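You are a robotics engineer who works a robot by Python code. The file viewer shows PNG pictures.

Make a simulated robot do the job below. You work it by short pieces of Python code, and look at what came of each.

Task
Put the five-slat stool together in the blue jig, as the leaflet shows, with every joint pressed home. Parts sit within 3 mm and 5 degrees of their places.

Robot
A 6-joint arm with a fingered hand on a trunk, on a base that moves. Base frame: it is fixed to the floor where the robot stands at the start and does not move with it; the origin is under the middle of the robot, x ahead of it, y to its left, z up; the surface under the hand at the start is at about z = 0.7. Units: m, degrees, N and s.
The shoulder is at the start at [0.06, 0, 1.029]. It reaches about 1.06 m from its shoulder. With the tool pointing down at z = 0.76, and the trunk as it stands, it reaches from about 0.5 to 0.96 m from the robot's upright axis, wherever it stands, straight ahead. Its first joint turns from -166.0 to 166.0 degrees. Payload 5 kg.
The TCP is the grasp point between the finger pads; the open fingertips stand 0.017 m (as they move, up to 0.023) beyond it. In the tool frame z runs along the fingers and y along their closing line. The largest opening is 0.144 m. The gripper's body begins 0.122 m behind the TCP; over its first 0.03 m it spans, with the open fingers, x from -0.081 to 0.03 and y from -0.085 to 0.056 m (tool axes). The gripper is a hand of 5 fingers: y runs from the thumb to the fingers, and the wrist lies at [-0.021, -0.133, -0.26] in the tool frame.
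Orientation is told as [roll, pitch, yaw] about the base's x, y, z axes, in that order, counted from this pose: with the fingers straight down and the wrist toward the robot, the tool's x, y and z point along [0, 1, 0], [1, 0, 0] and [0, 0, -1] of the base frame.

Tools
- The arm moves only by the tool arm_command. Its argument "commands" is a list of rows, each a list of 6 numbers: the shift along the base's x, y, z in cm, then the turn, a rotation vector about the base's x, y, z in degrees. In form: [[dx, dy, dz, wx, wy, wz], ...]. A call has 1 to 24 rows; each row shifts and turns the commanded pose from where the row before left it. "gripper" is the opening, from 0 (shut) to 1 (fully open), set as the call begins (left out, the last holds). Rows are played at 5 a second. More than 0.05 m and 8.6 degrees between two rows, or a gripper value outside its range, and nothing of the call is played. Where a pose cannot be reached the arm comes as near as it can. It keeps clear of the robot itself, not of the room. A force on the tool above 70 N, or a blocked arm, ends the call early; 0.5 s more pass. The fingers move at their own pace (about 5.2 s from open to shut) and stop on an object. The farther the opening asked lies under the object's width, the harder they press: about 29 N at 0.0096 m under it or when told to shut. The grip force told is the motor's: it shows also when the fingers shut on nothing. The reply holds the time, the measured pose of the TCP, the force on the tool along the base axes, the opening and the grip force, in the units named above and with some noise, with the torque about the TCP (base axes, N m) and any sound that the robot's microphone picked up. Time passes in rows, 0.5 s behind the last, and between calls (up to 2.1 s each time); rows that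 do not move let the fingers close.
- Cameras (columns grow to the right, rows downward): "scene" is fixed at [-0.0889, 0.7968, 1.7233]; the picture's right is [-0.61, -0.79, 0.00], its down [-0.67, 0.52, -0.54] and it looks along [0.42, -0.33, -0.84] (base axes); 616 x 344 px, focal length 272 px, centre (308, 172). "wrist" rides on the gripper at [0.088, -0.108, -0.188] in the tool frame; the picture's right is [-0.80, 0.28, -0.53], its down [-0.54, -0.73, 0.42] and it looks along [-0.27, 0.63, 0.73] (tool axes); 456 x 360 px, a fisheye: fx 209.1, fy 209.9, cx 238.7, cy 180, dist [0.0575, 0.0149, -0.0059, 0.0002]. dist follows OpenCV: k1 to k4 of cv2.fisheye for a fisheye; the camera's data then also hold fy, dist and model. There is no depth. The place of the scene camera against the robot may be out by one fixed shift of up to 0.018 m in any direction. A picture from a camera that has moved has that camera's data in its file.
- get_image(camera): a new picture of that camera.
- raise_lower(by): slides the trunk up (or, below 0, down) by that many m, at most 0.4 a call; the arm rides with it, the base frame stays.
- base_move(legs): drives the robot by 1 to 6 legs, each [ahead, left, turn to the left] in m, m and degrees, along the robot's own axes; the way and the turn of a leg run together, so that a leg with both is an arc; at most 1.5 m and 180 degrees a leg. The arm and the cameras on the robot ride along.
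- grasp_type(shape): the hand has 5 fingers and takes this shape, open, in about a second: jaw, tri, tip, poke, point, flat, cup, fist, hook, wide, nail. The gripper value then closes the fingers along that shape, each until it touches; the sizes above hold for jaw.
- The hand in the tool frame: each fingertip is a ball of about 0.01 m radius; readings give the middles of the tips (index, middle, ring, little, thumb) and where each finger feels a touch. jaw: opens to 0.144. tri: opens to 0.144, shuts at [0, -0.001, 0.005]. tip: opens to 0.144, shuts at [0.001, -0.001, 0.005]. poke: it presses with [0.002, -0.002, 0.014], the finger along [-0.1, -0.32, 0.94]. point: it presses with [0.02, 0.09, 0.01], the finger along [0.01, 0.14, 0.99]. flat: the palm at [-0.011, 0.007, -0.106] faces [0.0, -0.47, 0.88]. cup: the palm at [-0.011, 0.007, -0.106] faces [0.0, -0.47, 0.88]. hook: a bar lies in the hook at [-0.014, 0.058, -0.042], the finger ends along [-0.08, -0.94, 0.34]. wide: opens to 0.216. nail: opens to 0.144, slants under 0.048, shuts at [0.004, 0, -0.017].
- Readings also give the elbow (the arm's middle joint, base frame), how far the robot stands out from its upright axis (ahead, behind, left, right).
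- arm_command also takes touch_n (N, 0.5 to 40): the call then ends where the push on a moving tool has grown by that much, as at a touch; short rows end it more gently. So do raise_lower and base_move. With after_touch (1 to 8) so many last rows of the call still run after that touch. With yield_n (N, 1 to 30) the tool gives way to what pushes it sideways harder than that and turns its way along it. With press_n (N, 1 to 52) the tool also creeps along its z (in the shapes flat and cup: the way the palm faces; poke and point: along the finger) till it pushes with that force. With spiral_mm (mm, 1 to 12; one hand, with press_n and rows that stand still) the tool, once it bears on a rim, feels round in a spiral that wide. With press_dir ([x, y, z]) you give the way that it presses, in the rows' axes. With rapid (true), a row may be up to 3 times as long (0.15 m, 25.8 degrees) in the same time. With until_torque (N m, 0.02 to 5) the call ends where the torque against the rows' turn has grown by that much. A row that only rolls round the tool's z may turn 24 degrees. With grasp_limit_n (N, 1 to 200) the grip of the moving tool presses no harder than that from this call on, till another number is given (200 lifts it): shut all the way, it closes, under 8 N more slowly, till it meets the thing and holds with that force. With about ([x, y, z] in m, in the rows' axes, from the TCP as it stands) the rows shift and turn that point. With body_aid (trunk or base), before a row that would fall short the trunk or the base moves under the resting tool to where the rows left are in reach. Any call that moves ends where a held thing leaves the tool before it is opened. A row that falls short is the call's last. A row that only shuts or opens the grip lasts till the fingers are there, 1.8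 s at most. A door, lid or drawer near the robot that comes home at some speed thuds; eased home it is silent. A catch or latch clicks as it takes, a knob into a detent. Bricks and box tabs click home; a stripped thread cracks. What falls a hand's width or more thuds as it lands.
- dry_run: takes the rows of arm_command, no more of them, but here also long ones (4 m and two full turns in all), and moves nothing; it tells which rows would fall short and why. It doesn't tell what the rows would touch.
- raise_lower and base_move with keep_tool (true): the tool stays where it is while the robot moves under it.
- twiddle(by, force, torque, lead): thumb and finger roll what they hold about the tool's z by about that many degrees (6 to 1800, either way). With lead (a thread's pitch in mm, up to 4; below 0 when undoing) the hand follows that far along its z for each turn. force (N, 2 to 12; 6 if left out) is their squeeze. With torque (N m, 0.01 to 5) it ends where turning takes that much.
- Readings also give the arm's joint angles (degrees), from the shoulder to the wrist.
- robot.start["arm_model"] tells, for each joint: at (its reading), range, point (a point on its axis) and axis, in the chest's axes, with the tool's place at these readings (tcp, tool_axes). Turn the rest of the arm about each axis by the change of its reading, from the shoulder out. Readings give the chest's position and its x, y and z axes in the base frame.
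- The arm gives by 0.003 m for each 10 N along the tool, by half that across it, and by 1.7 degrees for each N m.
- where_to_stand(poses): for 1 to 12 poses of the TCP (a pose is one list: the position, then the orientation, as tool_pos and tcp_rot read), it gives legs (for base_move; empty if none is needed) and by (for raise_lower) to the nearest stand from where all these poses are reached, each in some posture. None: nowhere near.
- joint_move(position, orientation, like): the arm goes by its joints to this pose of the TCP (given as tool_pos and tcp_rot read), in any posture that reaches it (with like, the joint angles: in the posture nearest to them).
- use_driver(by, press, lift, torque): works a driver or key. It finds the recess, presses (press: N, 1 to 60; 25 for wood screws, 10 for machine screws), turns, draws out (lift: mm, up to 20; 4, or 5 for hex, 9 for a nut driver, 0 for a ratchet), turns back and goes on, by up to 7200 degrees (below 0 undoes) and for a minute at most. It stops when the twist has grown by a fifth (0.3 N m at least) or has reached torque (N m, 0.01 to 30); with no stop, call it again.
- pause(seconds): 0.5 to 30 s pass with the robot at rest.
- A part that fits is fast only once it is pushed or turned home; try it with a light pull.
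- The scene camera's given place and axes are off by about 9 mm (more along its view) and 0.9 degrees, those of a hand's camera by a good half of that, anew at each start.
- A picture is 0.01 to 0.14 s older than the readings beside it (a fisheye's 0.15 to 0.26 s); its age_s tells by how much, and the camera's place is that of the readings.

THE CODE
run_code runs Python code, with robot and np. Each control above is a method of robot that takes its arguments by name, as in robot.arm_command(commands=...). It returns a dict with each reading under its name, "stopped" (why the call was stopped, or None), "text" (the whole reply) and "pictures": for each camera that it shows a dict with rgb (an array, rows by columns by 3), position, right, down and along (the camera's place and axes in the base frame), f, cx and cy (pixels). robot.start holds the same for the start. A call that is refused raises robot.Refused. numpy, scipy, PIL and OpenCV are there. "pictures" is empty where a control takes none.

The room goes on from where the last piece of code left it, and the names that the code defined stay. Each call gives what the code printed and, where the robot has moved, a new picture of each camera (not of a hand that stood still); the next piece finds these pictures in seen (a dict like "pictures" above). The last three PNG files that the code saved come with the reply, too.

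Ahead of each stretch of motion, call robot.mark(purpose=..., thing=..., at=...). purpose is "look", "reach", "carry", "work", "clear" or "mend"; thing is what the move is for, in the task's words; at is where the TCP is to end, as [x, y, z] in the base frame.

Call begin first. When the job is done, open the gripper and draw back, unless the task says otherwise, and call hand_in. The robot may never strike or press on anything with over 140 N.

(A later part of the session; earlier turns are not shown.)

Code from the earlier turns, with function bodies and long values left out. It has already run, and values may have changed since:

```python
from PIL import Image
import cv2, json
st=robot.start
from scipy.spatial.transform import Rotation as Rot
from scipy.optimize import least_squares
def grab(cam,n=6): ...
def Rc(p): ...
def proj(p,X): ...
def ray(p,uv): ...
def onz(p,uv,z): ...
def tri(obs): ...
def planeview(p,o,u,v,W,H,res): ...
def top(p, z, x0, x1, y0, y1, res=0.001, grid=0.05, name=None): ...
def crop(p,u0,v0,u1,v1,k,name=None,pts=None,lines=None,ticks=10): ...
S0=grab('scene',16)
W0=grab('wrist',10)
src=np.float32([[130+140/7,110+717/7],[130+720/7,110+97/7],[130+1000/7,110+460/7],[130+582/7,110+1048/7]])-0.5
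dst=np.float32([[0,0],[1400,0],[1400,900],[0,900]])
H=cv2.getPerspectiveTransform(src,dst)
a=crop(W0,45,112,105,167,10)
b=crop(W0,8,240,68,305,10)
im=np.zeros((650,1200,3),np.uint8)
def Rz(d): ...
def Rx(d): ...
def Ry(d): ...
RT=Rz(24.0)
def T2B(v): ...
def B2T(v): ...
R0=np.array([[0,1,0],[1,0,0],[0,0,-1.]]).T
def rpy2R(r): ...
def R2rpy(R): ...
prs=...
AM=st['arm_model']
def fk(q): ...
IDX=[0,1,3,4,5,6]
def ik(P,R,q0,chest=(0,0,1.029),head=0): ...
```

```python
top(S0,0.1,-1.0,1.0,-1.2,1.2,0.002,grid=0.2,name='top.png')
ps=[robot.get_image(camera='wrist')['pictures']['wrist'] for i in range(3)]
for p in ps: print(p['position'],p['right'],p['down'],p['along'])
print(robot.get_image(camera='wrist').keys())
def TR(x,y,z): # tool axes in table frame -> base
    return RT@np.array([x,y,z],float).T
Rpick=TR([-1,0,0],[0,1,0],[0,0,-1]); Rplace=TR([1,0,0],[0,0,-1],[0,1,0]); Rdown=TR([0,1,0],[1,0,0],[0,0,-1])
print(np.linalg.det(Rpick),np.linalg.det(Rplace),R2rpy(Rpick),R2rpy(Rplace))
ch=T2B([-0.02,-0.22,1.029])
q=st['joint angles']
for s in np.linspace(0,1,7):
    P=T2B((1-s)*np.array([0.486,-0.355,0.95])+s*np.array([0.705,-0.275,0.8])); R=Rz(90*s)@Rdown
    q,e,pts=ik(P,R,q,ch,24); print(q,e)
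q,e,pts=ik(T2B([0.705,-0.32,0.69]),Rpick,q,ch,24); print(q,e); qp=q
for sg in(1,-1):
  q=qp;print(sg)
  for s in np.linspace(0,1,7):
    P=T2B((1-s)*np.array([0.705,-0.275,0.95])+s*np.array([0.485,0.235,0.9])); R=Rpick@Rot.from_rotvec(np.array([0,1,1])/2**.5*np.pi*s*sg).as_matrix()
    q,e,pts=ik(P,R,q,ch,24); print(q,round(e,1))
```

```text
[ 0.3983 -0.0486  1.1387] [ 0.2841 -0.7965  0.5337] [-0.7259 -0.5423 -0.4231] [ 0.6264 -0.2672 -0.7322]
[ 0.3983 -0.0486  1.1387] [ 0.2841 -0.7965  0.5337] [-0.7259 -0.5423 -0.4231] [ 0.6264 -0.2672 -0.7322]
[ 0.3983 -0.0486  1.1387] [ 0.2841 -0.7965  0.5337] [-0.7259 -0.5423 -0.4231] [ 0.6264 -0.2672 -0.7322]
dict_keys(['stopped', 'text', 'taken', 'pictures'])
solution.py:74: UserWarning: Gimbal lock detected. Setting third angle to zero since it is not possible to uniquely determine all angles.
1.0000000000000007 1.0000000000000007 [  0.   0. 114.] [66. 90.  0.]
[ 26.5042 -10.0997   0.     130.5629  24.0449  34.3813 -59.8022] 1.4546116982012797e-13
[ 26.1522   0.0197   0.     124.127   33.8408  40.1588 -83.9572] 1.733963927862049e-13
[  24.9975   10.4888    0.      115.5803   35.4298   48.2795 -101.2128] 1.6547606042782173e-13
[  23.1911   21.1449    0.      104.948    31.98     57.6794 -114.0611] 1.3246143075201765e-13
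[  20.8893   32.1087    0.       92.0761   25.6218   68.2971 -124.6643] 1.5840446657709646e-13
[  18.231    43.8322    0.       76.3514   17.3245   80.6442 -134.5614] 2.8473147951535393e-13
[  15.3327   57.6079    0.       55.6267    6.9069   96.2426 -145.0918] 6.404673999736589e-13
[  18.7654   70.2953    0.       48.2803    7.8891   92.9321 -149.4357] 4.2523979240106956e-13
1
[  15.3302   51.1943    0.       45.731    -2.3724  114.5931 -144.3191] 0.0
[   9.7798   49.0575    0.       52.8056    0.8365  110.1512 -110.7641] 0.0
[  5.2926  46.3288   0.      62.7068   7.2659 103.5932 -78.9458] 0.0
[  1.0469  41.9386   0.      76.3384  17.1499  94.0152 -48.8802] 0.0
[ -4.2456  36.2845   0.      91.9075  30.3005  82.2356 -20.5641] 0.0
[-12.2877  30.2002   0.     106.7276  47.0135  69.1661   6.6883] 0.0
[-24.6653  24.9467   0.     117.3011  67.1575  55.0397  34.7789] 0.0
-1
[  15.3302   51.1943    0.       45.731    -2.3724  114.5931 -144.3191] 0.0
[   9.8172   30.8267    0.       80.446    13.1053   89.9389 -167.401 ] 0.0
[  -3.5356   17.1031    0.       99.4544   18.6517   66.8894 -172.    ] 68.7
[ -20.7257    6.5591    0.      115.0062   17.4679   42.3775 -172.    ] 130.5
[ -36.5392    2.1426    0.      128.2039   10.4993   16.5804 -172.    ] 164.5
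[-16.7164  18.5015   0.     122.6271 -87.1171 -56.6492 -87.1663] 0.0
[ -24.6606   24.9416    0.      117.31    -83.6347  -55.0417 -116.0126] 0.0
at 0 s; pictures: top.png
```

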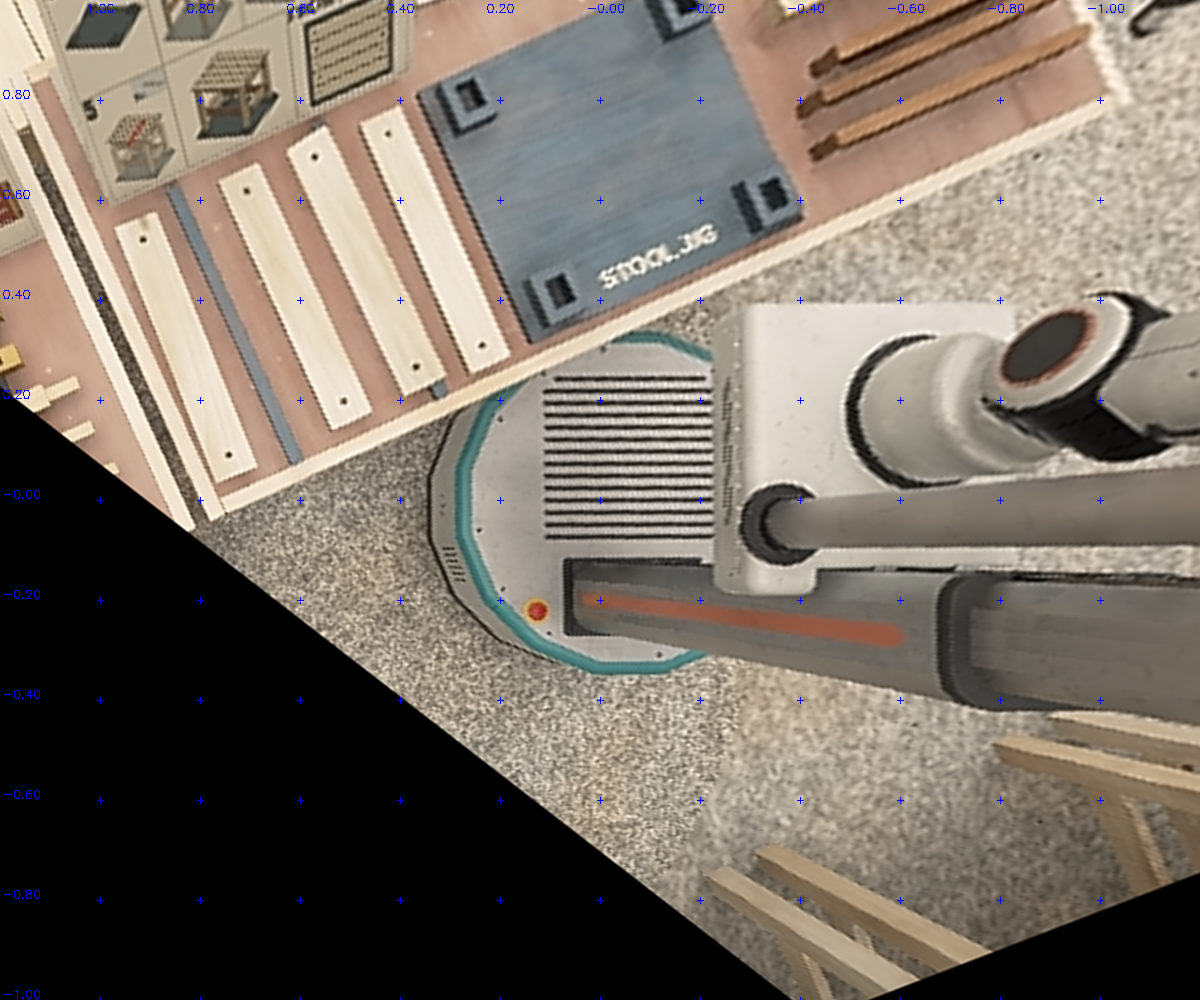

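```python
import pickle
V={'W0':W0}; SV={'S0':S0}; LOG=[]
last=st
def show(r):
    R=rpy2R(r['tcp_rot'])
    print('t',r['clock'],'stop:',r['stopped'],'| posT',B2T(r['tool_pos']),'rot',r['tcp_rot'],'| F_T',np.round(B2T(r['contact_force']),1),'M_T',np.round(B2T(r['torque']),2),'| open',r['opening'],'grip',r['finger_force'])
    known=('clock','tool_pos','tcp_rot','contact_force','torque','opening','finger_force','shape','elbow','trunk travel','robot x','stands out','chest','fingertips','joint angles')
    for l in r['text'].split('\n'):
        if not l.startswith(known): print('   ',l)
def rec(r,quiet=False):
    global last
    last=r; LOG.append(r)
    if not quiet: show(r)
    return r
def snap(name,n=5,scene=False):
    p=grab('wrist',n); p['read']={k:v for k,v in last.items() if k!='pictures'}; V[name]=p
    if scene: SV[name]=grab('scene',n)
    return p
W0['read']={k:v for k,v in st.items() if k!='pictures'}
def base_to(a,b,head=24.0,**kw):
    x,y,h=last['robot x, y, heading']
    d=Rz(-h)@(T2B([a,b,0])-[x,y,0]); t=head-h
    if abs(t)<0.6: t=0
    v=Rz(-t/2)@d/np.sinc(t/360)
    return rec(robot.base_move(legs=[[float(v[0]),float(v[1]),float(t)]],**kw))
def mark(purpose,thing,atT): robot.mark(purpose=purpose,thing=thing,at=[float(x) for x in T2B(atT)])
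mark('reach','first side frame',[0.705,-0.275,0.72])
r=base_to(-0.02,-0.22); print(r['text'])
p=snap('W1',scene=True)
```

```text
t 1.8 stop: None | posT [ 0.4893 -0.3545  0.9503] rot [0.0, 0.0, 24.3] | F_T [ 0.7  2.  -0.9] M_T [-0.   -0.01 -0.01] | open 0.1437 grip 0.0
clock: 1.8
tool_pos: [0.5912, -0.1248, 0.9503]
tcp_rot: [0.0, 0.0, 24.3]
contact_force: [-0.2, 2.1, -0.9]
torque: [0.0, -0.01, -0.01]
opening: 0.1437
finger_force: 0.0
shape: jaw
fingertips: [[0.0091, 0.0816, 0.0052], [-0.0155, 0.0825, 0.0053], [-0.0385, 0.0827, 0.0], [-0.0607, 0.0801, -0.0257], [0.0007, -0.0831, 0.0024]]
joint angles: [26.7, -10.2, 0.0, 130.5, 24.0, 34.7, -60.1]
elbow: [0.1026, -0.1862, 1.385]
trunk travel left (down, up): [-0.438, 0.152]
robot x, y, heading: [0.0708, -0.2136, 24.1]
stands out: [0.614, 0.319, 0.319, 0.319]
chest position: [0.0734, -0.2109, 1.0286]
chest axes: [[0.9115, 0.4113, -0.0004], [-0.4113, 0.9115, -0.0006], [0.0001, 0.0007, 1.0]]
at 2 s; pictures: scene, wrist
```

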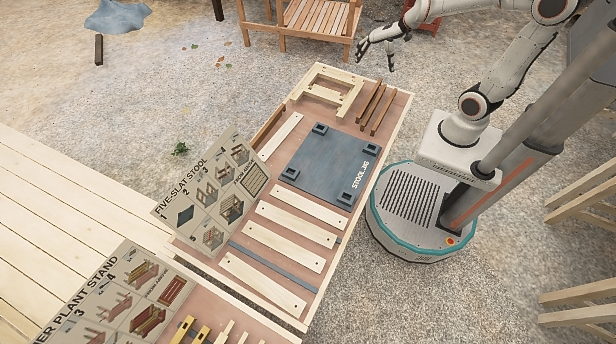

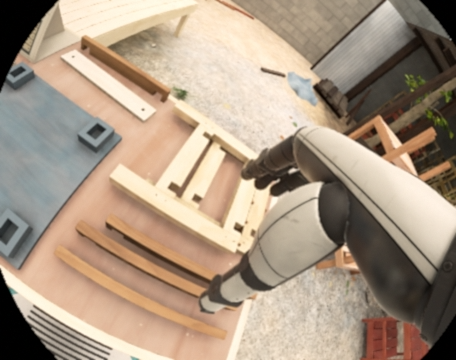

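```python
def orth(M):
    u,_,vt=np.linalg.svd(M); return u@vt
def est_mount():
    global CM_t,CM_R
    ts=[];Rs=[]
    for p in V.values():
        R=rpy2R(p['read']['tcp_rot']); ts.append(R.T@(p['position']-p['read']['tool_pos'])); Rs.append(Rc(p)@R)
    CM_t=np.mean(ts,0); CM_R=orth(np.mean(Rs,0))
    return CM_t,CM_R,np.std(ts,0)
est_mount(); CM_t=np.array([0.088,-0.108,-0.188])
def toolpose(p):
    R=orth(Rc(p)).T@CM_R
    return p['position']-R@CM_t,R
def cur():
    P,R=toolpose(robot.get_image(camera='wrist')['pictures']['wrist']); return B2T(P),R
from scipy.spatial.transform import Slerp
from scipy.ndimage import gaussian_filter1d
def plan(wps,v=0.035,w=7.0,start=None,sm=0.7):
    # wps: list of (posT,R[,v]); returns rows, poses
    P,R=start if start is not None else cur()
    Ps=[np.array(P,float)];Qs=[Rot.from_matrix(R).as_quat()];ts=[0]
    for wp in wps:
        P2=np.array(wp[0],float);R2=wp[1] if wp[1] is not None else R
        vv=wp[2] if len(wp)>2 else v
        T=max(np.linalg.norm(P2-P)/vv,np.degrees(Rot.from_matrix(R2@R.T).magnitude())/w,1e-3)
        ts.append(ts[-1]+T);Ps.append(P2);Qs.append(Rot.from_matrix(R2).as_quat());P,R=P2,R2
    pad=1.5*sm; tt=np.arange(-4*sm-1,ts[-1]+4*sm+1,0.02); tc=np.clip(tt,0,ts[-1])
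    PP=np.stack([np.interp(tc,ts,np.array(Ps)[:,i]) for i in range(3)],1)
    QQ=Slerp(ts,Rot.from_quat(Qs))(tc).as_quat()
    for i in range(1,len(QQ)):
        if QQ[i]@QQ[i-1]<0: QQ[i]*=-1
    if sm>0:
        PP=gaussian_filter1d(PP,sm/0.02,axis=0,mode='nearest');QQ=gaussian_filter1d(QQ,sm/0.02,axis=0,mode='nearest')
    n=max(1,int(np.ceil(ts[-1]+2*pad))); idx=np.searchsorted(tt,np.linspace(-pad,ts[-1]+pad,n+1))
    PP=PP[idx];QQ=QQ[idx];PP[0]=Ps[0];PP[-1]=Ps[-1];QQ[0]=Qs[0];QQ[-1]=Qs[-1]
    RR=Rot.from_quat(QQ)
    rows=[[float(x) for x in np.r_[T2B(PP[i+1]-PP[i])*100,np.degrees((RR[i+1]*RR[i].inv()).as_rotvec())]] for i in range(n)]
    return rows,[(PP[i],RR[i].as_matrix()) for i in range(n+1)]
def go(wps,v=0.035,w=7.0,start=None,sm=0.7,hold=0,quiet=False,**kw):
    rows,_=plan(wps,v,w,start,sm); rows=rows+[[0.]*6]*hold
    k=int(np.ceil(len(rows)/24)); m=int(np.ceil(len(rows)/k))
    for i in range(0,len(rows),m):
        r=rec(robot.arm_command(commands=rows[i:i+m],**kw),quiet)
        if r['stopped']: break
    return r
def rel(d,n=1,rot=(0,0,0),hold=0,quiet=False,**kw):
    row=[float(x) for x in np.r_[T2B(d)*100/n,T2B(rot)/n]]
    return rec(robot.arm_command(commands=[row]*n+[[0.]*6]*hold,**kw),quiet)
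def G(w): return float(np.clip(w/0.144,0,1))
go([([0.585,-0.30,0.90],Rz(48)@Rdown)],gripper=G(0.085),hold=1)
p=snap('W2'); crop(p,0,0,456,360,3,'a.png',ticks=20)
go([([0.700,-0.275,0.80],Rpick)],hold=1)
p=snap('W3',scene=True); crop(p,0,0,456,360,3,'b.png',ticks=20);
```

```text
t 4.9 stop: None | posT [ 0.5823 -0.3004  0.899 ] rot [0.1, 0.0, 71.8] | F_T [ 0.5 -0.1 -0.5] M_T [ 0.    0.   -0.02] | open 0.0852 grip 0.0
    joints allow a turn about the tool's z of: [40.0, -60.0]
t 7.1 stop: None | posT [ 0.7002 -0.2753  0.798 ] rot [0.0, 0.1, 114.2] | F_T [-0.8 -0.3  0.1] M_T [-0.04 -0.01 -0.01] | open 0.0853 grip 0.0
    joints allow a turn about the tool's z of: [80.0, -20.0]
at 7 s; pictures: scene, wrist, a.png, b.png
```

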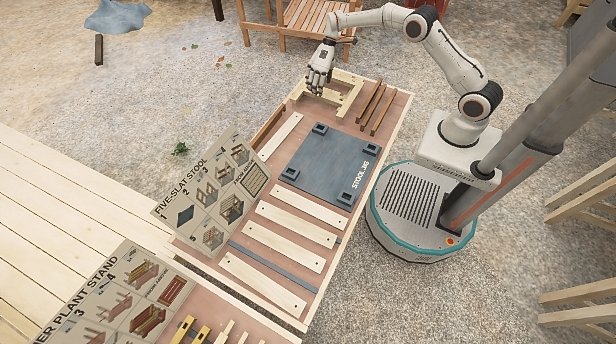

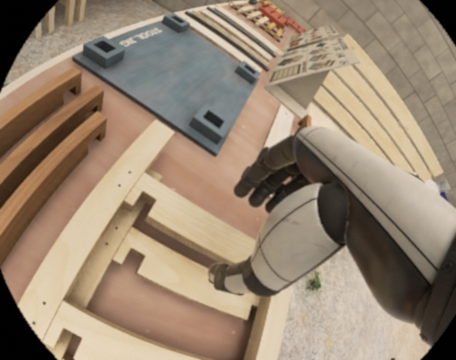

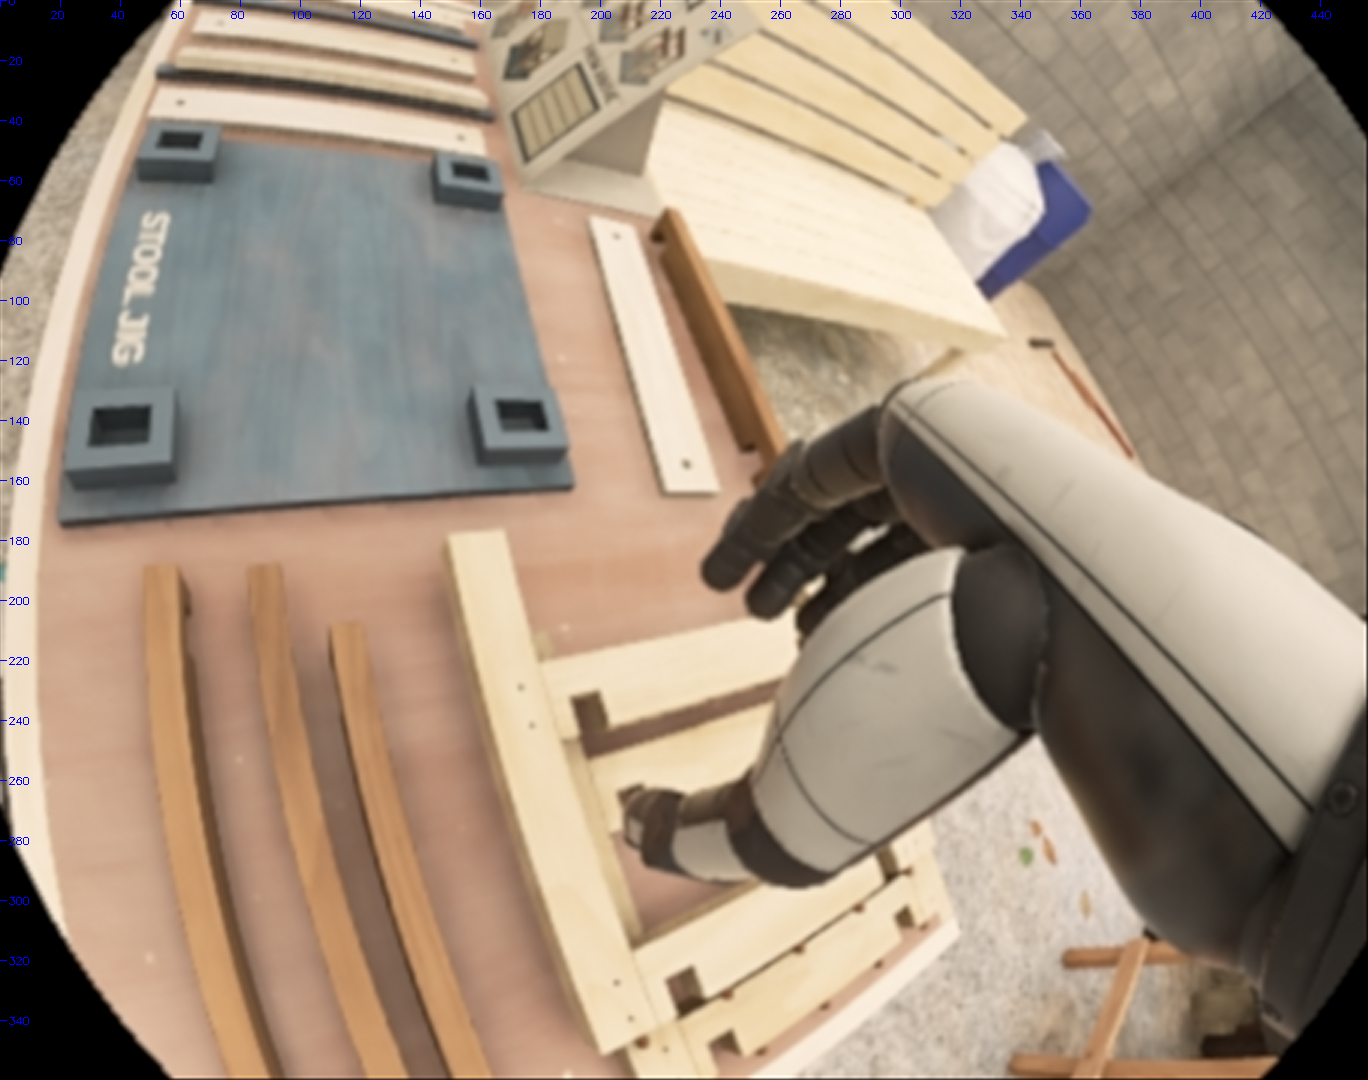

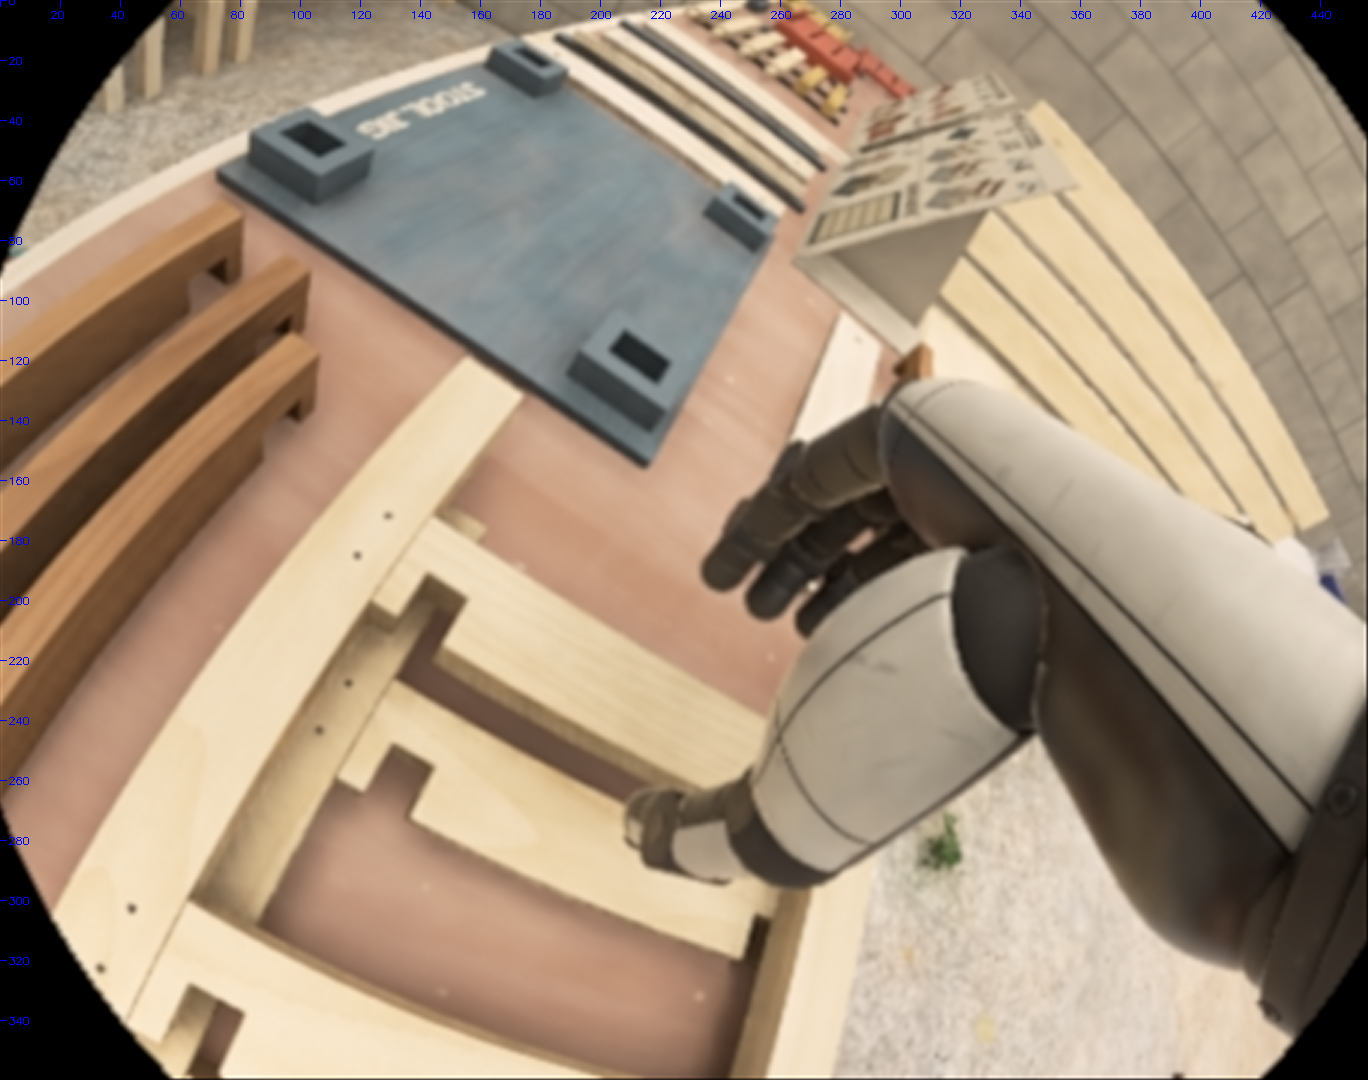

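```python
print(est_mount()); CM_t=np.array([0.088,-0.108,-0.188])
for k,p in V.items():
    P,R=toolpose(p); print(k,B2T(P),R2rpy(R),B2T(p['read']['tool_pos']))
crop(V['W1'],0,20,290,350,4,'a.png',ticks=10);
```

```text
(array([ 0.0865, -0.1075, -0.1893]), array([[-0.7959,  0.2843, -0.5346],
       [-0.543 , -0.7258,  0.4223],
       [-0.268 ,  0.6264,  0.732 ]]), array([0.0004, 0.0005, 0.0004]))
W0 [ 0.4071 -0.3305  0.9506] [ 0.0668 -0.0098 -0.0104] [ 0.4074 -0.3287  0.9494]
W1 [ 0.4892 -0.3562  0.952 ] [-0.1303  0.0386 24.3803] [ 0.4893 -0.3545  0.9503]
W2 [ 0.5833 -0.3003  0.8996] [ 0.1492  0.116  71.7886] [ 0.5823 -0.3004  0.899 ]
W3 [ 0.7018 -0.2745  0.7997] [  0.1143   0.0554 114.1414] [ 0.7002 -0.2753  0.798 ]
at 7 s; pictures: a.png
```

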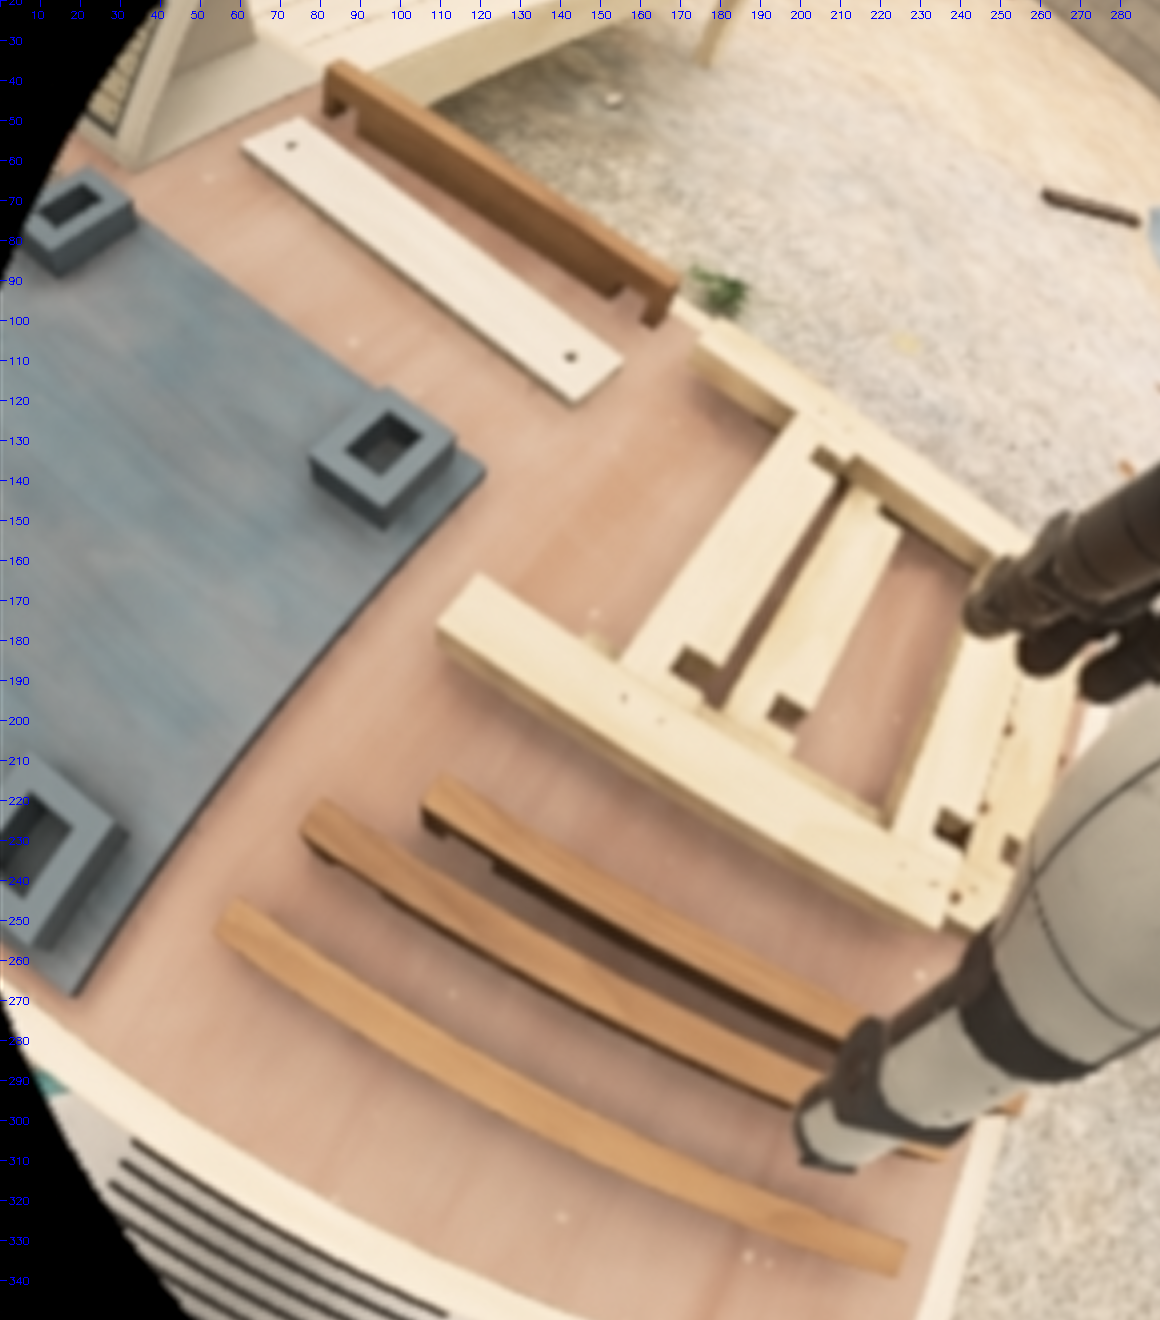

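```python
est_mount()
from scipy.ndimage import gaussian_filter, map_coordinates
def blob(p,uv,sgn,r=4):
    g=p['rgb'].mean(2); u0,v0=int(round(uv[0])),int(round(uv[1]))
    vv,uu=np.mgrid[max(v0-r,0):min(v0+r+1,g.shape[0]),max(u0-r,0):min(u0+r+1,g.shape[1])]; z=g[vv,uu]
    def f(x): return (x[0]+x[5]*(uu-u0)+x[6]*(vv-v0)+x[1]*np.exp(-((uu-x[2])**2+(vv-x[3])**2)/2/x[4]**2)-z).ravel()
    s=least_squares(f,[np.median(z),sgn*20,uv[0],uv[1],1.2,0,0],loss='soft_l1',f_scale=3)
    q=s.x[2:4]
    return q if np.linalg.norm(q-uv)<1.5 and s.x[1]*sgn>0 else np.array(uv,float)
ALL=lambda k: V[k] if k in V else SV[k[2:]] if k.startswith('S:') else SV[k]
PT={'hR':(-1,dict(W0=(103.6,98.6),W1=(142.6,109.2),W2=(228.7,154.8),S0=(296.1,116.0))),
'hL':(-1,dict(W1=(73,56.2),W2=(205.3,78.7),W3=(286,113.3),S0=(262.6,154.9))),
'n1':(-1,dict(W0=(153.6,172.8),W1=(156,194.3),W2=(173.7,229),W3=(129.3,172))),
'n2':(-1,dict(W0=(163.7,175),W1=(165,200),W2=(177.5,241.7),W3=(119,185))),
'n3':(-1,dict(W0=(224,187.6),W1=(225.3,236.3),W2=(205.7,327.3),W3=(44,302.7))),
'n4':(-1,dict(W0=(232.7,189.7),W1=(233.7,241),W2=(210.3,339.3),W3=(33.3,322.7))),
'sA':(1,dict(W1=(88.3,105.5),W2=(187,119.3),W3=(243.3,126.3),S0=(299,139),W0=(48.7,114.5))),
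'sB':(1,dict(W0=(134.9,157),W1=(148.5,173),W2=(188,209),W3=(173.3,189))),
'sC':(1,dict(W0=(234.4,210.6),W1=(229.8,263.7),W2=(189.3,358))),
'sD':(1,dict(W0=(185.3,290.7),W1=(140.5,324.3),W2=(50,319.3))),
'sE':(1,dict(W0=(141,246),W1=(113.3,268.3),W2=(79.7,253.3))),
's1n':(-1,dict(W2=(60.2,34.3),S0=(339.1,221.2))),
's1f':(-1,dict(W2=(153.3,45.8),S0=(277.2,190.9))),
'FR':(0,dict(W0=(70.9,135.2),W1=(95.8,130.8),W2=(174,138.3),W3=(213.3,118.7),S0=(319.8,126.6))),
'NR':(0,dict(W0=(32.3,268.2),W2=(39.7,141.7),W3=(104.3,46.3),S0=(371.2,146.4))),
'FL':(0,dict(W1=(17.3,71),W2=(156.5,57.3),W3=(250,68.7),S0=(290.3,170.7))),
'NL':(0,dict(W2=(59.5,46.7),W3=(178.7,18.7),S0=(346.2,195.8)))}
PO={n:{k:(blob(ALL(k),uv,s,3) if s else np.array(uv)) for k,uv in o.items()} for n,(s,o) in PT.items()}
def corr(p,c,d=None):
    # returns camera in TABLE frame with mount correction c (mm, deg; cam axes) and view correction d
    q={k:p[k] for k in('f','cx','cy','fy','dist','model','rgb') if k in p}
    R=p.get('_R')
    if R is None: R=p['_R']=orth(Rc(p))@RT
    c=np.array(c,float)+(0 if d is None else np.array(d))
    q['position']=B2T(p['position'])+R.T@c[:3]/1000
    R=Rot.from_rotvec(np.radians(c[3:6])).as_matrix().T@R
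    q['right'],q['down'],q['along']=R
    q['cx']=p['cx']-0.5;q['cy']=p['cy']-0.5
    return q
names=list(PO);vs=['W0','W1','W2','W3']
X0=np.array([B2T(tri([(ALL(k),uv) for k,uv in PO[n].items()])[0]) for n in names])
def f(x):
    cams={k:corr(V[k],x[:6],x[12+6*i:18+6*i]) for i,k in enumerate(vs)};cams['S0']=corr(S0,x[6:12])
    X=x[36:].reshape(-1,3)/1000
    r=[(proj(cams[k],X[i])-uv)/0.25 for i,n in enumerate(names) for k,uv in PO[n].items()]
    return np.r_[np.ravel(r),x[:6]/[4,4,4,.4,.4,.4],x[6:12]/[10,10,14,.7,.7,.7],x[12:36]/np.tile([.4,.4,.4,.07,.07,.07],4)]
s=least_squares(f,np.r_[np.zeros(36),X0.ravel()*1000],loss='soft_l1')
sd=np.sqrt(np.diag(np.linalg.inv(s.jac.T@s.jac)))
print(s.x[:12],sd[:12]);print(s.x[12:36].reshape(4,6));print(np.sqrt(np.mean(s.fun[:-36]**2))*.25)
for i,n in enumerate(names): print(n,s.x[36+3*i:39+3*i].round(1),sd[36+3*i:39+3*i].round(1))
BA0=s.x.copy()
```

```text
[ 1.6405  0.1679  0.7584  0.5109  0.0156 -0.1199  6.4785  3.9312  0.119   0.9469 -0.0832  0.3168] [2.4574 2.2928 3.0403 0.2405 0.1705 0.2522 8.2187 8.1541 7.3391 0.3542 0.3472 0.3795]
[[-0.1941 -0.3297 -0.3622  0.0546 -0.0423  0.0011]
 [ 0.5127  0.977   0.0207 -0.0745  0.0588  0.024 ]
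 [-0.059  -0.0442  0.8457 -0.0037 -0.0221 -0.0817]
 [-0.0681 -0.0713 -0.1103  0.0224  0.013   0.0278]]
0.7160703006477456
hR [767.  -97.9 707.9] [2.1 1.7 4.9]
hL [782.1 194.2 706.1] [2.8 2.9 4.7]
n1 [ 565.7 -262.3  746. ] [0.8 0.8 4.4]
n2 [ 566.  -284.5  746.2] [0.9 0.8 4.5]
n3 [ 567.7 -434.6  745.2] [1.6 1.5 4.6]
n4 [ 567.8 -457.3  745.1] [1.7 1.6 4.6]
sA [683.7  20.7 694.1] [1.7 1.6 4.6]
sB [ 626.1 -218.5  692.8] [0.9 0.9 4.6]
sC [ 536.  -494.9  690. ] [2.2 2.5 6.1]
sD [ 334.7 -359.6  690.7] [1.5 1.7 5.2]
sE [ 406.3 -264.3  690.2] [1.  1.1 5.8]
s1n [328.6 326.8 704.8] [3.3 3.3 4.8]
s1f [620.7 323.8 707.3] [3.2 3.  4.8]
FR [615.9 -69.  731.7] [1.1 1.1 4.5]
NR [348.7 -70.1 729.3] [1.3 1.5 4.6]
FL [613.6 222.4 731.4] [2.6 2.4 4.6]
NL [347.9 222.2 730.4] [2.7 2.8 4.7]
at 7 s; pictures: none, as the robot has not moved
```

```python
x=s.x
cams={k:corr(V[k],x[:6],x[12+6*i:18+6*i]) for i,k in enumerate(vs)};cams['S0']=corr(S0,x[6:12])
X=x[36:].reshape(-1,3)/1000
for i,n in enumerate(names): print(n,{k:tuple((proj(cams[k],X[i])-uv).round(1).tolist()) for k,uv in PO[n].items()})
for k in vs: print(k,[round(float(np.abs(a.astype(float)-V[k]['rgb']).mean()),2) for a in V[k]['all']],V[k]['age_s'])
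```

```text
hR {'W0': (0.0, 0.0), 'W1': (0.1, 0.0), 'W2': (-0.1, -0.1), 'S0': (-0.2, -0.2)}
hL {'W1': (-0.1, -0.2), 'W2': (-0.2, 0.1), 'W3': (0.5, 0.1), 'S0': (0.4, 0.1)}
n1 {'W0': (-0.3, -0.3), 'W1': (0.1, 0.2), 'W2': (0.1, -0.1), 'W3': (-0.1, 0.0)}
n2 {'W0': (-0.2, -0.3), 'W1': (0.3, 0.5), 'W2': (-0.0, -0.2), 'W3': (-0.1, 0.0)}
n3 {'W0': (0.5, 0.1), 'W1': (-0.2, 0.1), 'W2': (0.1, -0.1), 'W3': (0.0, -0.0)}
n4 {'W0': (0.0, -0.2), 'W1': (0.1, 0.3), 'W2': (-0.0, 0.0), 'W3': (0.1, -0.1)}
sA {'W1': (-0.1, -0.1), 'W2': (-0.1, 0.1), 'W3': (0.2, -0.1), 'S0': (-0.1, 0.0), 'W0': (0.1, 0.1)}
sB {'W0': (-0.2, -0.1), 'W1': (0.1, -0.1), 'W2': (0.0, 0.1), 'W3': (-0.1, 0.0)}
sC {'W0': (0.1, 0.1), 'W1': (-0.1, -0.0), 'W2': (0.0, -0.0)}
sD {'W0': (-0.1, 0.1), 'W1': (0.2, -0.1), 'W2': (-0.1, -0.0)}
sE {'W0': (0.5, 7.7), 'W1': (-0.1, -0.1), 'W2': (0.1, -0.1)}
s1n {'W2': (-0.0, -0.0), 'S0': (-0.0, -0.0)}
s1f {'W2': (0.0, -0.0), 'S0': (0.0, 0.0)}
FR {'W0': (-0.2, 0.0), 'W1': (0.3, -0.1), 'W2': (-0.2, 0.2), 'W3': (0.1, -0.0), 'S0': (-0.1, -0.1)}
NR {'W0': (-0.0, -0.2), 'W2': (-0.1, 0.4), 'W3': (0.1, -0.2), 'S0': (0.1, 0.3)}
FL {'W1': (-0.1, -0.0), 'W2': (0.0, -0.0), 'W3': (-0.0, 0.1), 'S0': (0.0, -0.1)}
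NL {'W2': (0.3, -0.1), 'W3': (-0.8, -0.0), 'S0': (0.0, 0.0)}
W0 [4.6, 4.23, 3.92, 0.71, 2.51, 6.4, 2.45, 0.58, 4.03, 6.88] 0.236
W1 [4.73, 11.37, 8.55, 0.67, 1.57] 0.231
W2 [1.71, 4.72, 4.01, 5.43, 7.8] 0.218
W3 [3.94, 3.91, 7.18, 3.03, 3.68] 0.22
at 7 s; pictures: none, as the robot has not moved
```

```python
del PO['sE']['W0']
PAR={};PRI={}
def par(n,v,s): PAR[n]=float(v);PRI[n]=(float(v),float(s))
def par6(n,v,s):
    for i in range(6): par(n+'.%d'%i,v[i],s[i])
def g6(Q,n): return np.array([Q[n+'.%d'%i] for i in range(6)])
par6('wc',np.zeros(6),[4,4,4,.4,.4,.4]);par6('sc',np.zeros(6),[10,10,14,.7,.7,.7])
for i in range(6): PAR['wc.%d'%i]=BA0[i];PAR['sc.%d'%i]=BA0[6+i]
for n,v,s_ in [('zt',692,8),('Wc',266.5,4),('Lc',292,4),('si_a',37,2),('si_b',27,2),('so_a',63,3),('so_b',53,3),('jt',10,3),('jh',38,5),('ja',338,6),('jb',388,6),
 ('lw',36,2),('th',26,2),('H',305,8),('h1',85,5),('rh',44,3),('rh2',44,3),('nu',94,3),('nw',18,2),('nd',22,3),('nu2',94,3),('nd2',22,3),('dp',66.6,2),('dl',8,3),
 ('RL',340,8),('Rh',44,4),('Rt',18,2),('Rn',28,3),('Rd',22,3),('SL',340,6),('Sw',56,4),('St',12,3),('eb',0,0.5)]: par(n,v,s_)
def extr(poly,t0,t1,ax):
    poly=np.array(poly,float);n=len(poly)
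    A=np.insert(poly,ax,t0,axis=1);B=np.insert(poly,ax,t1,axis=1)
    return np.concatenate([np.stack([A,np.roll(A,-1,0)],1),np.stack([B,np.roll(B,-1,0)],1),np.stack([A,B],1)])
def rect(x0,x1,y0,y1): return [(x0,y0),(x1,y0),(x1,y1),(x0,y1)]
def sh_jig(Q):
    E=[extr(rect(-Q['ja']/2,Q['ja']/2,-Q['jb']/2,Q['jb']/2),0,Q['jt'],2)[4:]];Bx=[[(-Q['ja']/2,-Q['jb']/2,0),(Q['ja']/2,Q['jb']/2,Q['jt'])]]
    for sa in(-1,1):
        for sb in(-1,1):
            a=sa*Q['Wc']/2;b=sb*Q['Lc']/2;ia,ib,oa,ob=Q['si_a']/2,Q['si_b']/2,Q['so_a']/2,Q['so_b']/2;z0,z1=Q['jt'],Q['jh']
            E+=[extr(rect(a-ia,a+ia,b-ib,b+ib),z0,z1,2)[4:8],extr(rect(a-oa,a+oa,b-ob,b+ob),z0,z1,2)]
            Bx+=[[(a-oa,b-ob,z0),(a-ia,b+ob,z1)],[(a+ia,b-ob,z0),(a+oa,b+ob,z1)],[(a-oa,b-ob,z0),(a+oa,b-ib,z1)],[(a-oa,b+ib,z0),(a+oa,b+ob,z1)]]
    return np.concatenate(E),np.array(Bx),np.zeros((0,3))
def sh_frame(Q): # local x: width, y: thickness, z: height from the feet
    o=Q['Wc']/2+Q['lw']/2;i=o-Q['lw'];H=Q['H'];h1=Q['h1'];h2=h1+Q['rh'];h3=H-Q['rh2'];t=Q['th']/2
    n0,n1=Q['nu']-Q['nw']/2,Q['nu']+Q['nw']/2;m0,m1=Q['nu2']-Q['nw']/2,Q['nu2']+Q['nw']/2;d=h2-Q['nd'];D=H-Q['nd2']
    out=[(-o,0),(-i,0),(-i,h1),(i,h1),(i,0),(o,0),(o,H),(m1,H),(m1,D),(m0,D),(m0,H),(-m0,H),(-m0,D),(-m1,D),(-m1,H),(-o,H)]
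    inn=[(-i,h2),(-n1,h2),(-n1,d),(-n0,d),(-n0,h2),(n0,h2),(n0,d),(n1,d),(n1,h2),(i,h2),(i,h3),(-i,h3)]
    Bx=[[(x0,-t,z0),(x1,t,z1)] for x0,x1,z0,z1 in[(-o,-i,0,H),(i,o,0,H),(-o,o,h1,d),(-n0,n0,h1,h2),(-o,-n1,h1,h2),(n1,o,h1,h2),(-o,o,h3,D),(-m0,m0,h3,H),(-o,-m1,h3,H),(m1,o,h3,H)]]
    return np.concatenate([extr(out,-t,t,1),extr(inn,-t,t,1)]),np.array(Bx),np.array([(k*Q['dp'],0,H+Q['dl']/2) for k in range(-2,3)])
def sh_rail(Q): # local y: length, z from the bottom
    L=Q['RL']/2;h=Q['Rh'];t=Q['Rt']/2;n0,n1=Q['Lc']/2-Q['Rn']/2,Q['Lc']/2+Q['Rn']/2;d=Q['Rd']
    out=[(-L,0),(-n1,0),(-n1,d),(-n0,d),(-n0,0),(n0,0),(n0,d),(n1,d),(n1,0),(L,0),(L,h),(-L,h)]
    Bx=[[(-t,y0,z0),(t,y1,h)] for y0,y1,z0 in[(-L,L,d),(-L,-n1,0),(-n0,n0,0),(n1,L,0)]]
    return extr(out,-t,t,0),np.array(Bx),np.zeros((0,3))
def sh_slat(Q):
    L=Q['SL']/2;w=Q['Sw']/2
    return extr(rect(-w,w,-L,L),0,Q['St'],2),np.array([[(-w,-L,0),(w,L,Q['St'])]]),np.array([(0,-Q['Lc']/2,Q['St']),(0,Q['Lc']/2,Q['St'])])
INST={}
def inst(n,shape,Rn,v,s,parent='table'):
    INST[n]=(shape,np.array(Rn,float),parent);par6(n,v,s)
def rv(d): return Rot.from_rotvec(np.radians(d)).as_matrix()
def ipose(Q,n,k=None):
    shape,Rn,parent=INST[n];v=g6(Q,n);R=rv(v[3:])@Rn;t=v[:3].copy()
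    if parent=='table': t[2]+=Q['zt']
    elif parent=='tool':
        p=VIEWS[k];Pt,Rt=p['tool'];R=Rt@R;t=Pt*1000+Rt@t
    else:
        Rp,tp=ipose(Q,parent,k);R=Rp@R;t=tp+Rp@t
    return R,t
tiny=1e-3
inst('jig',sh_jig,np.eye(3),[481.5,76.3,0,0,0,0.2],[10,10,tiny,tiny,tiny,2])
Rlie=np.array([[1,0,0],[0,0,1],[0,-1,0]]).T
inst('FA0',sh_frame,Rlie,[698.5,-165,39,0,0,0.7],[10,10,2,tiny,tiny,2])
inst('FB0',sh_frame,Rlie,[706,-218,13,0,0,0.7],[10,10,1,tiny,tiny,2])
VIEWS={}
HANDPOLY=np.array([(456,196),(400,168),(350,140),(322,122),(298,122),(284,135),(288,185),(266,205),(252,232),(246,262),(244,292),(262,300),(282,299),(315,275),(343,254),(356,280),(380,312),(412,327),(425,360),(456,360)])
def handmask(p,pad=3):
    m=np.zeros((360,456),np.uint8);cv2.fillPoly(m,[HANDPOLY.astype(np.int32)],1)
    P,R=toolpose(p);tips=np.array(p['read']['fingertips'])@R.T+P;uv=proj(p,tips)
    for i,(q,b_) in enumerate(zip(uv,[(296,148),(300,175),(300,185),(300,200),(258,275)])):
        q=tuple(int(x) for x in q);mid=[(262,158),(275,180),(285,195),(290,205),(240,280)][i]
        cv2.polylines(m,[np.array([q,mid,b_],np.int32)],False,1,2*((13 if i<4 else 16)+pad))
    g=p['rgb'].max(2);dark=(g<14).astype(np.uint8);vv,uu=np.mgrid[:360,:456];dark[np.hypot(uu-238.7,vv-180)<225]=0
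    return (m>0)|(cv2.dilate(dark,np.ones((11,11),np.uint8))>0)
def addview(k,objs,mask=None,occ=()):
    p=ALL(k);wrist=k in V
    tp=V.get(k if wrist else k[2:],W0);P,R=toolpose(tp)
    if wrist:
        m=handmask(p)
        if 'v'+k+'.0' not in PAR: par6('v'+k,np.zeros(6),[.5,.5,.5,.08,.08,.08])
    else: m=np.zeros(p['rgb'].shape[:2],bool)
    if mask is not None:
        mm=m.astype(np.uint8)
        for pl in mask: cv2.fillPoly(mm,[np.array(pl,np.int32)],1)
        m=mm>0
    VIEWS[k]=dict(p=p,wrist=wrist,objs=list(objs),occ=list(occ),mask=m,tool=(B2T(P),RT.T@R),obs={},dots=[])
def cam(Q,k,tool=False):
    v=VIEWS[k]
    return corr(v['p'],g6(Q,'wc'),None if tool else g6(Q,'v'+k)) if v['wrist'] else corr(v['p'],g6(Q,'sc'))
def intool(n): 
    p=INST[n][2]; return p=='tool' or (p!='table' and intool(p))
def visible(Q,k,X,c):
    vis=np.ones(len(X),bool);C=c['position']*1000
    for n in VIEWS[k]['objs']+VIEWS[k]['occ']:
        R,t=ipose(Q,n,k);Bx=INST[n][0](Q)[1];o=(C-t)@R;d=(X-C)@R;d[np.abs(d)<1e-9]=1e-9
        for lo,hi in Bx:
            t0=(lo+0.15-o)/d;t1=(hi-0.15-o)/d;tn=np.minimum(t0,t1).max(1);tf=np.maximum(t0,t1).min(1)
            vis&=~((tn<tf)&(tn<1)&(tf>0))
    return vis
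def samples(k,step=1.0,Q=None):
    Q=Q or PAR;v=VIEWS[k];out=[]
    for oi,n in enumerate(v['objs']+v['occ']):
        c=cam(Q,k,intool(n));R,t=ipose(Q,n,k);E=INST[n][0](Q)[0]@R.T+t
        uv=proj(c,E/1000);Ln=np.linalg.norm(uv[:,0]-uv[:,1],axis=1);N=np.clip((Ln/step).astype(int),1,500)
        e=np.repeat(np.arange(len(E)),N);s=np.concatenate([(np.arange(m)+.5)/m for m in N])
        X=E[e,0]+(E[e,1]-E[e,0])*s[:,None];q=proj(c,X/1000);q2=proj(c,(X+(E[e,1]-E[e,0])*1e-3)/1000)
        tg=q2-q;tg/=np.maximum(np.linalg.norm(tg,axis=1,keepdims=True),1e-12);Hh,Ww=v['mask'].shape
        ok=(q[:,0]>3)&(q[:,0]<Ww-4)&(q[:,1]>3)&(q[:,1]<Hh-4)&(((X/1000-c['position'])@c['along'])>0.01)
        ok[ok]&=~v['mask'][q[ok,1].round().astype(int),q[ok,0].round().astype(int)]
        ok[ok]&=visible(Q,k,X[ok],c)
        out.append(np.c_[np.full(len(e),oi),e,s,q,tg][ok])
    return np.concatenate(out)
from scipy.spatial import cKDTree
def detect(k,rng=2.5,thr=3.0,near=None):
    v=VIEWS[k];S=samples(k);near=near or (3.0 if v['wrist'] else 1.8)
    tr=cKDTree(S[:,3:5]);idn=S[:,0]*1000+S[:,1];sel=np.arange(0,len(S),2)
    sel=np.array([i for i,nb in zip(sel,tr.query_ball_point(S[sel,3:5],near)) if (idn[nb]==idn[i]).all()],int)
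    S=S[sel];q=S[:,3:5];tg=S[:,5:7];nr=np.c_[-tg[:,1],tg[:,0]]
    d=np.arange(-rng-1.5,rng+1.51,0.25);img=v['p']['rgb'].astype(np.float32);pr=0
    for a in(-1,0,1):
        pts=(q[:,None]+nr[:,None]*d[None,:,None]+a*tg[:,None]).astype(np.float32)
        pr=pr+cv2.remap(img,pts[...,0],pts[...,1],cv2.INTER_CUBIC,borderMode=cv2.BORDER_REPLICATE)/3
    gr=gaussian_filter1d(pr,2.0,axis=1,order=1,mode='nearest')*4;gm=np.sqrt((gr**2).mean(2))
    pk=np.zeros_like(gm,bool);pk[:,1:-1]=(gm[:,1:-1]>gm[:,:-2])&(gm[:,1:-1]>=gm[:,2:]);pk&=np.abs(d)[None]<=rng
    sc=gm*pk*np.exp(-d**2/2/(rng*0.8)**2)[None];j=np.clip(sc.argmax(1),1,len(d)-2);ii=np.arange(len(S))
    g0,g1,g2=gm[ii,j-1],gm[ii,j],gm[ii,j+1];off=d[j]+0.25*0.5*(g0-g2)/np.minimum(g0-2*g1+g2,-1e-9)
    ok=(sc.max(1)>0)&(g1>thr);sg=np.sign(gr[ii,j].sum(1));w=np.clip(g1/12,0.3,1)
    v['obs']={}
    for oi,n in enumerate(v['objs']):
        m=ok&(S[:,0]==oi)
        if m.any(): v['obs'][n]=dict(e=S[m,1].astype(int),s=S[m,2],m=(q+nr*off[:,None])[m],n=nr[m],w=w[m],sg=sg[m])
FP={}
def resid_view(Q,k,shc,only=None):
    v=VIEWS[k];r=[];cs={}
    def C(n):
        t=n is not None and intool(n)
        if t not in cs: cs[t]=cam(Q,k,t)
        return cs[t]
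    def SH(n):
        f=INST[n][0]
        if f not in shc: shc[f]=f(Q)
        return shc[f]
    for n,o in v['obs'].items():
        if only and n not in only: continue
        R,t=ipose(Q,n,k);E=SH(n)[0];X=E[o['e'],0]+(E[o['e'],1]-E[o['e'],0])*o['s'][:,None]
        r.append((((proj(C(n),(X@R.T+t)/1000)-o['m'])*o['n']).sum(1)+Q['eb']*o['sg']*v['wrist'])*o['w']/0.4)
    for n,j,uv in v['dots']:
        if n is None: X=np.array([Q[j+'.%d'%i] for i in range(3)])
        else:
            R,t=ipose(Q,n,k);X=R@SH(n)[2][j]+t
        r.append((proj(C(n),X/1000)-uv)/0.15)
    return np.concatenate(r) if r else np.zeros(0)
SD={}
def expand(free): return [n for n in PAR if (n in free or n.rsplit('.',1)[0] in free) and PRI[n][1]>2*tiny]
def solve(views,free=None,it=4,only=None):
    fr=expand(free if free is not None else list(PAR))
    def used(n,k):
        b=n.rsplit('.',1)[0];v=VIEWS[k]
        if b[0]=='v' and b[1:] in VIEWS: return b[1:]==k
        if b in INST:
            for o in v['objs']:
                while o in INST:
                    if o==b: return True
                    o=INST[o][2]
            return False
        if b in FP: return any(d[1]==b for d in v['dots'])
        return True
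    for _ in range(it):
        sh0={};r0=[resid_view(PAR,k,sh0,only) for k in views];J=[np.zeros((len(r),len(fr))) for r in r0]
        for j,n in enumerate(fr):
            Q=dict(PAR);Q[n]+=0.01;shc=sh0 if '.' in n else {}
            for i,k in enumerate(views):
                if used(n,k): J[i][:,j]=(resid_view(Q,k,shc,only)-r0[i])/0.01
        r=np.concatenate(r0);J=np.concatenate(J);w=1/(1+(r/0.9)**2)
        ps=np.array([PRI[n][1] for n in fr]);pr=np.array([PAR[n]-PRI[n][0] for n in fr])
        A=J.T@(J*w[:,None])+np.diag(1/ps**2);dx=-np.linalg.solve(A,J.T@(w*r)+pr/ps**2)
        for n,d in zip(fr,dx): PAR[n]+=d
    for n,s_ in zip(fr,np.sqrt(np.diag(np.linalg.inv(A)))): SD[n]=s_
    return {k:(len(r),round(float(np.median(np.abs(r))*0.4),2)) for k,r in zip(views,r0) if len(r)}
def fit(views,free=None,rngs=(4,2.5,1.5),it=3,only=None,**kw):
    for g in rngs:
        for k in views: detect(k,g if VIEWS[k]['wrist'] else max(1.0,g/2),**kw)
        out=solve(views,free,it,only)
    return out
def overlay(k,name=None,box=None,z=3,obs=False):
    v=VIEWS[k];Hh,Ww=v['mask'].shape;box=box or (0,0,Ww,Hh);im=crop(v['p'],*box,z,ticks=20 if z<5 else 10)
    S=samples(k,step=3/z)
    for q in S[:,3:5]:
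        a,b=int(round((q[0]-box[0])*z)),int(round((q[1]-box[1])*z))
        if 0<=a<im.shape[1] and 0<=b<im.shape[0]: im[b,a]=(255,0,0); im[min(b+1,im.shape[0]-1),a]=(255,0,0)
    for n in v['objs']+v['occ']:
        R,t=ipose(PAR,n,k);D=INST[n][0](PAR)[2]
        if len(D):
            for q in proj(cam(PAR,k,intool(n)),(D@R.T+t)/1000): cv2.drawMarker(im,(int(round((q[0]-box[0])*z)),int(round((q[1]-box[1])*z))),(0,0,255),cv2.MARKER_CROSS,7,1)
    if obs:
        for o in v['obs'].values():
            for q in o['m']: cv2.circle(im,(int(round((q[0]-box[0])*z)),int(round((q[1]-box[1])*z))),1,(0,200,0),-1)
    if name: Image.fromarray(im).save(name)
    return im
def pp(*ns):
    for n in ns:
        if n in PAR: print('%s=%.2f(%.2f)'%(n,PAR[n],SD.get(n,0)),end=' ')
        else: print('\n',n,g6(PAR,n).round(2),np.array([SD.get(n+'.%d'%i,0) for i in range(6)]).round(2),end=' ')
    print()
c1=corr(V['W1'],BA0[:6])
for nm,A_,B_ in[('r1',(56,248),(225.5,335)),('r2',(78,223.5),(237,306)),('r3',(108,217),(256,294)),('r4',(83.5,35.5),(168.5,93.5))]:
    X=onz(c1,[A_,B_],0.736)*1000;d=X[0]-X[1];print(nm,X.mean(0),np.linalg.norm(d),np.degrees(np.arctan2(-d[0],d[1])))
    inst(nm,sh_rail,np.eye(3),[*X.mean(0)[:2],0,0,0,np.degrees(np.arctan2(-d[0],d[1]))],[10,10,tiny,tiny,tiny,3])
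inst('s5',sh_slat,np.eye(3),[774.5,48,0,0,0,-2.96],[10,10,tiny,tiny,tiny,3])
base_objs=['jig','FA0','FB0','r1','r2','r3','r4','s5']
for k in vs: addview(k,base_objs)
addview('S0',base_objs,mask=[[(148,212),(233,121),(276,176),(213,262)]])
for i,n in enumerate(names):
    if PT[n][0]==0: continue
    if n in('hR','hL'):
        for k,uv in PO[n].items(): VIEWS[k]['dots'].append(('s5',int(n=='hL'),uv))
    else:
        FP[n]=1
        for j in range(3): par(n+'.%d'%j,BA0[36+3*i+j],50)
        for k,uv in PO[n].items(): VIEWS[k]['dots'].append((None,n,uv))
overlay('W3','a.png');overlay('W2','b.png');overlay('W0','c.png');
```

```text
r1 [ 378.5469 -337.9054  736.    ] 351.97612224735275 -0.4466301726374603
r2 [ 439.5648 -344.0499  736.    ] 349.6304363382601 0.8901751460302382
r3 [ 480.6972 -382.6407  736.    ] 350.44181260754186 0.8802856062399718
r4 [850.3112  54.4027 736.    ] 350.8611525087774 -0.5772611722092461
at 7 s; pictures: a.png, b.png, c.png
```

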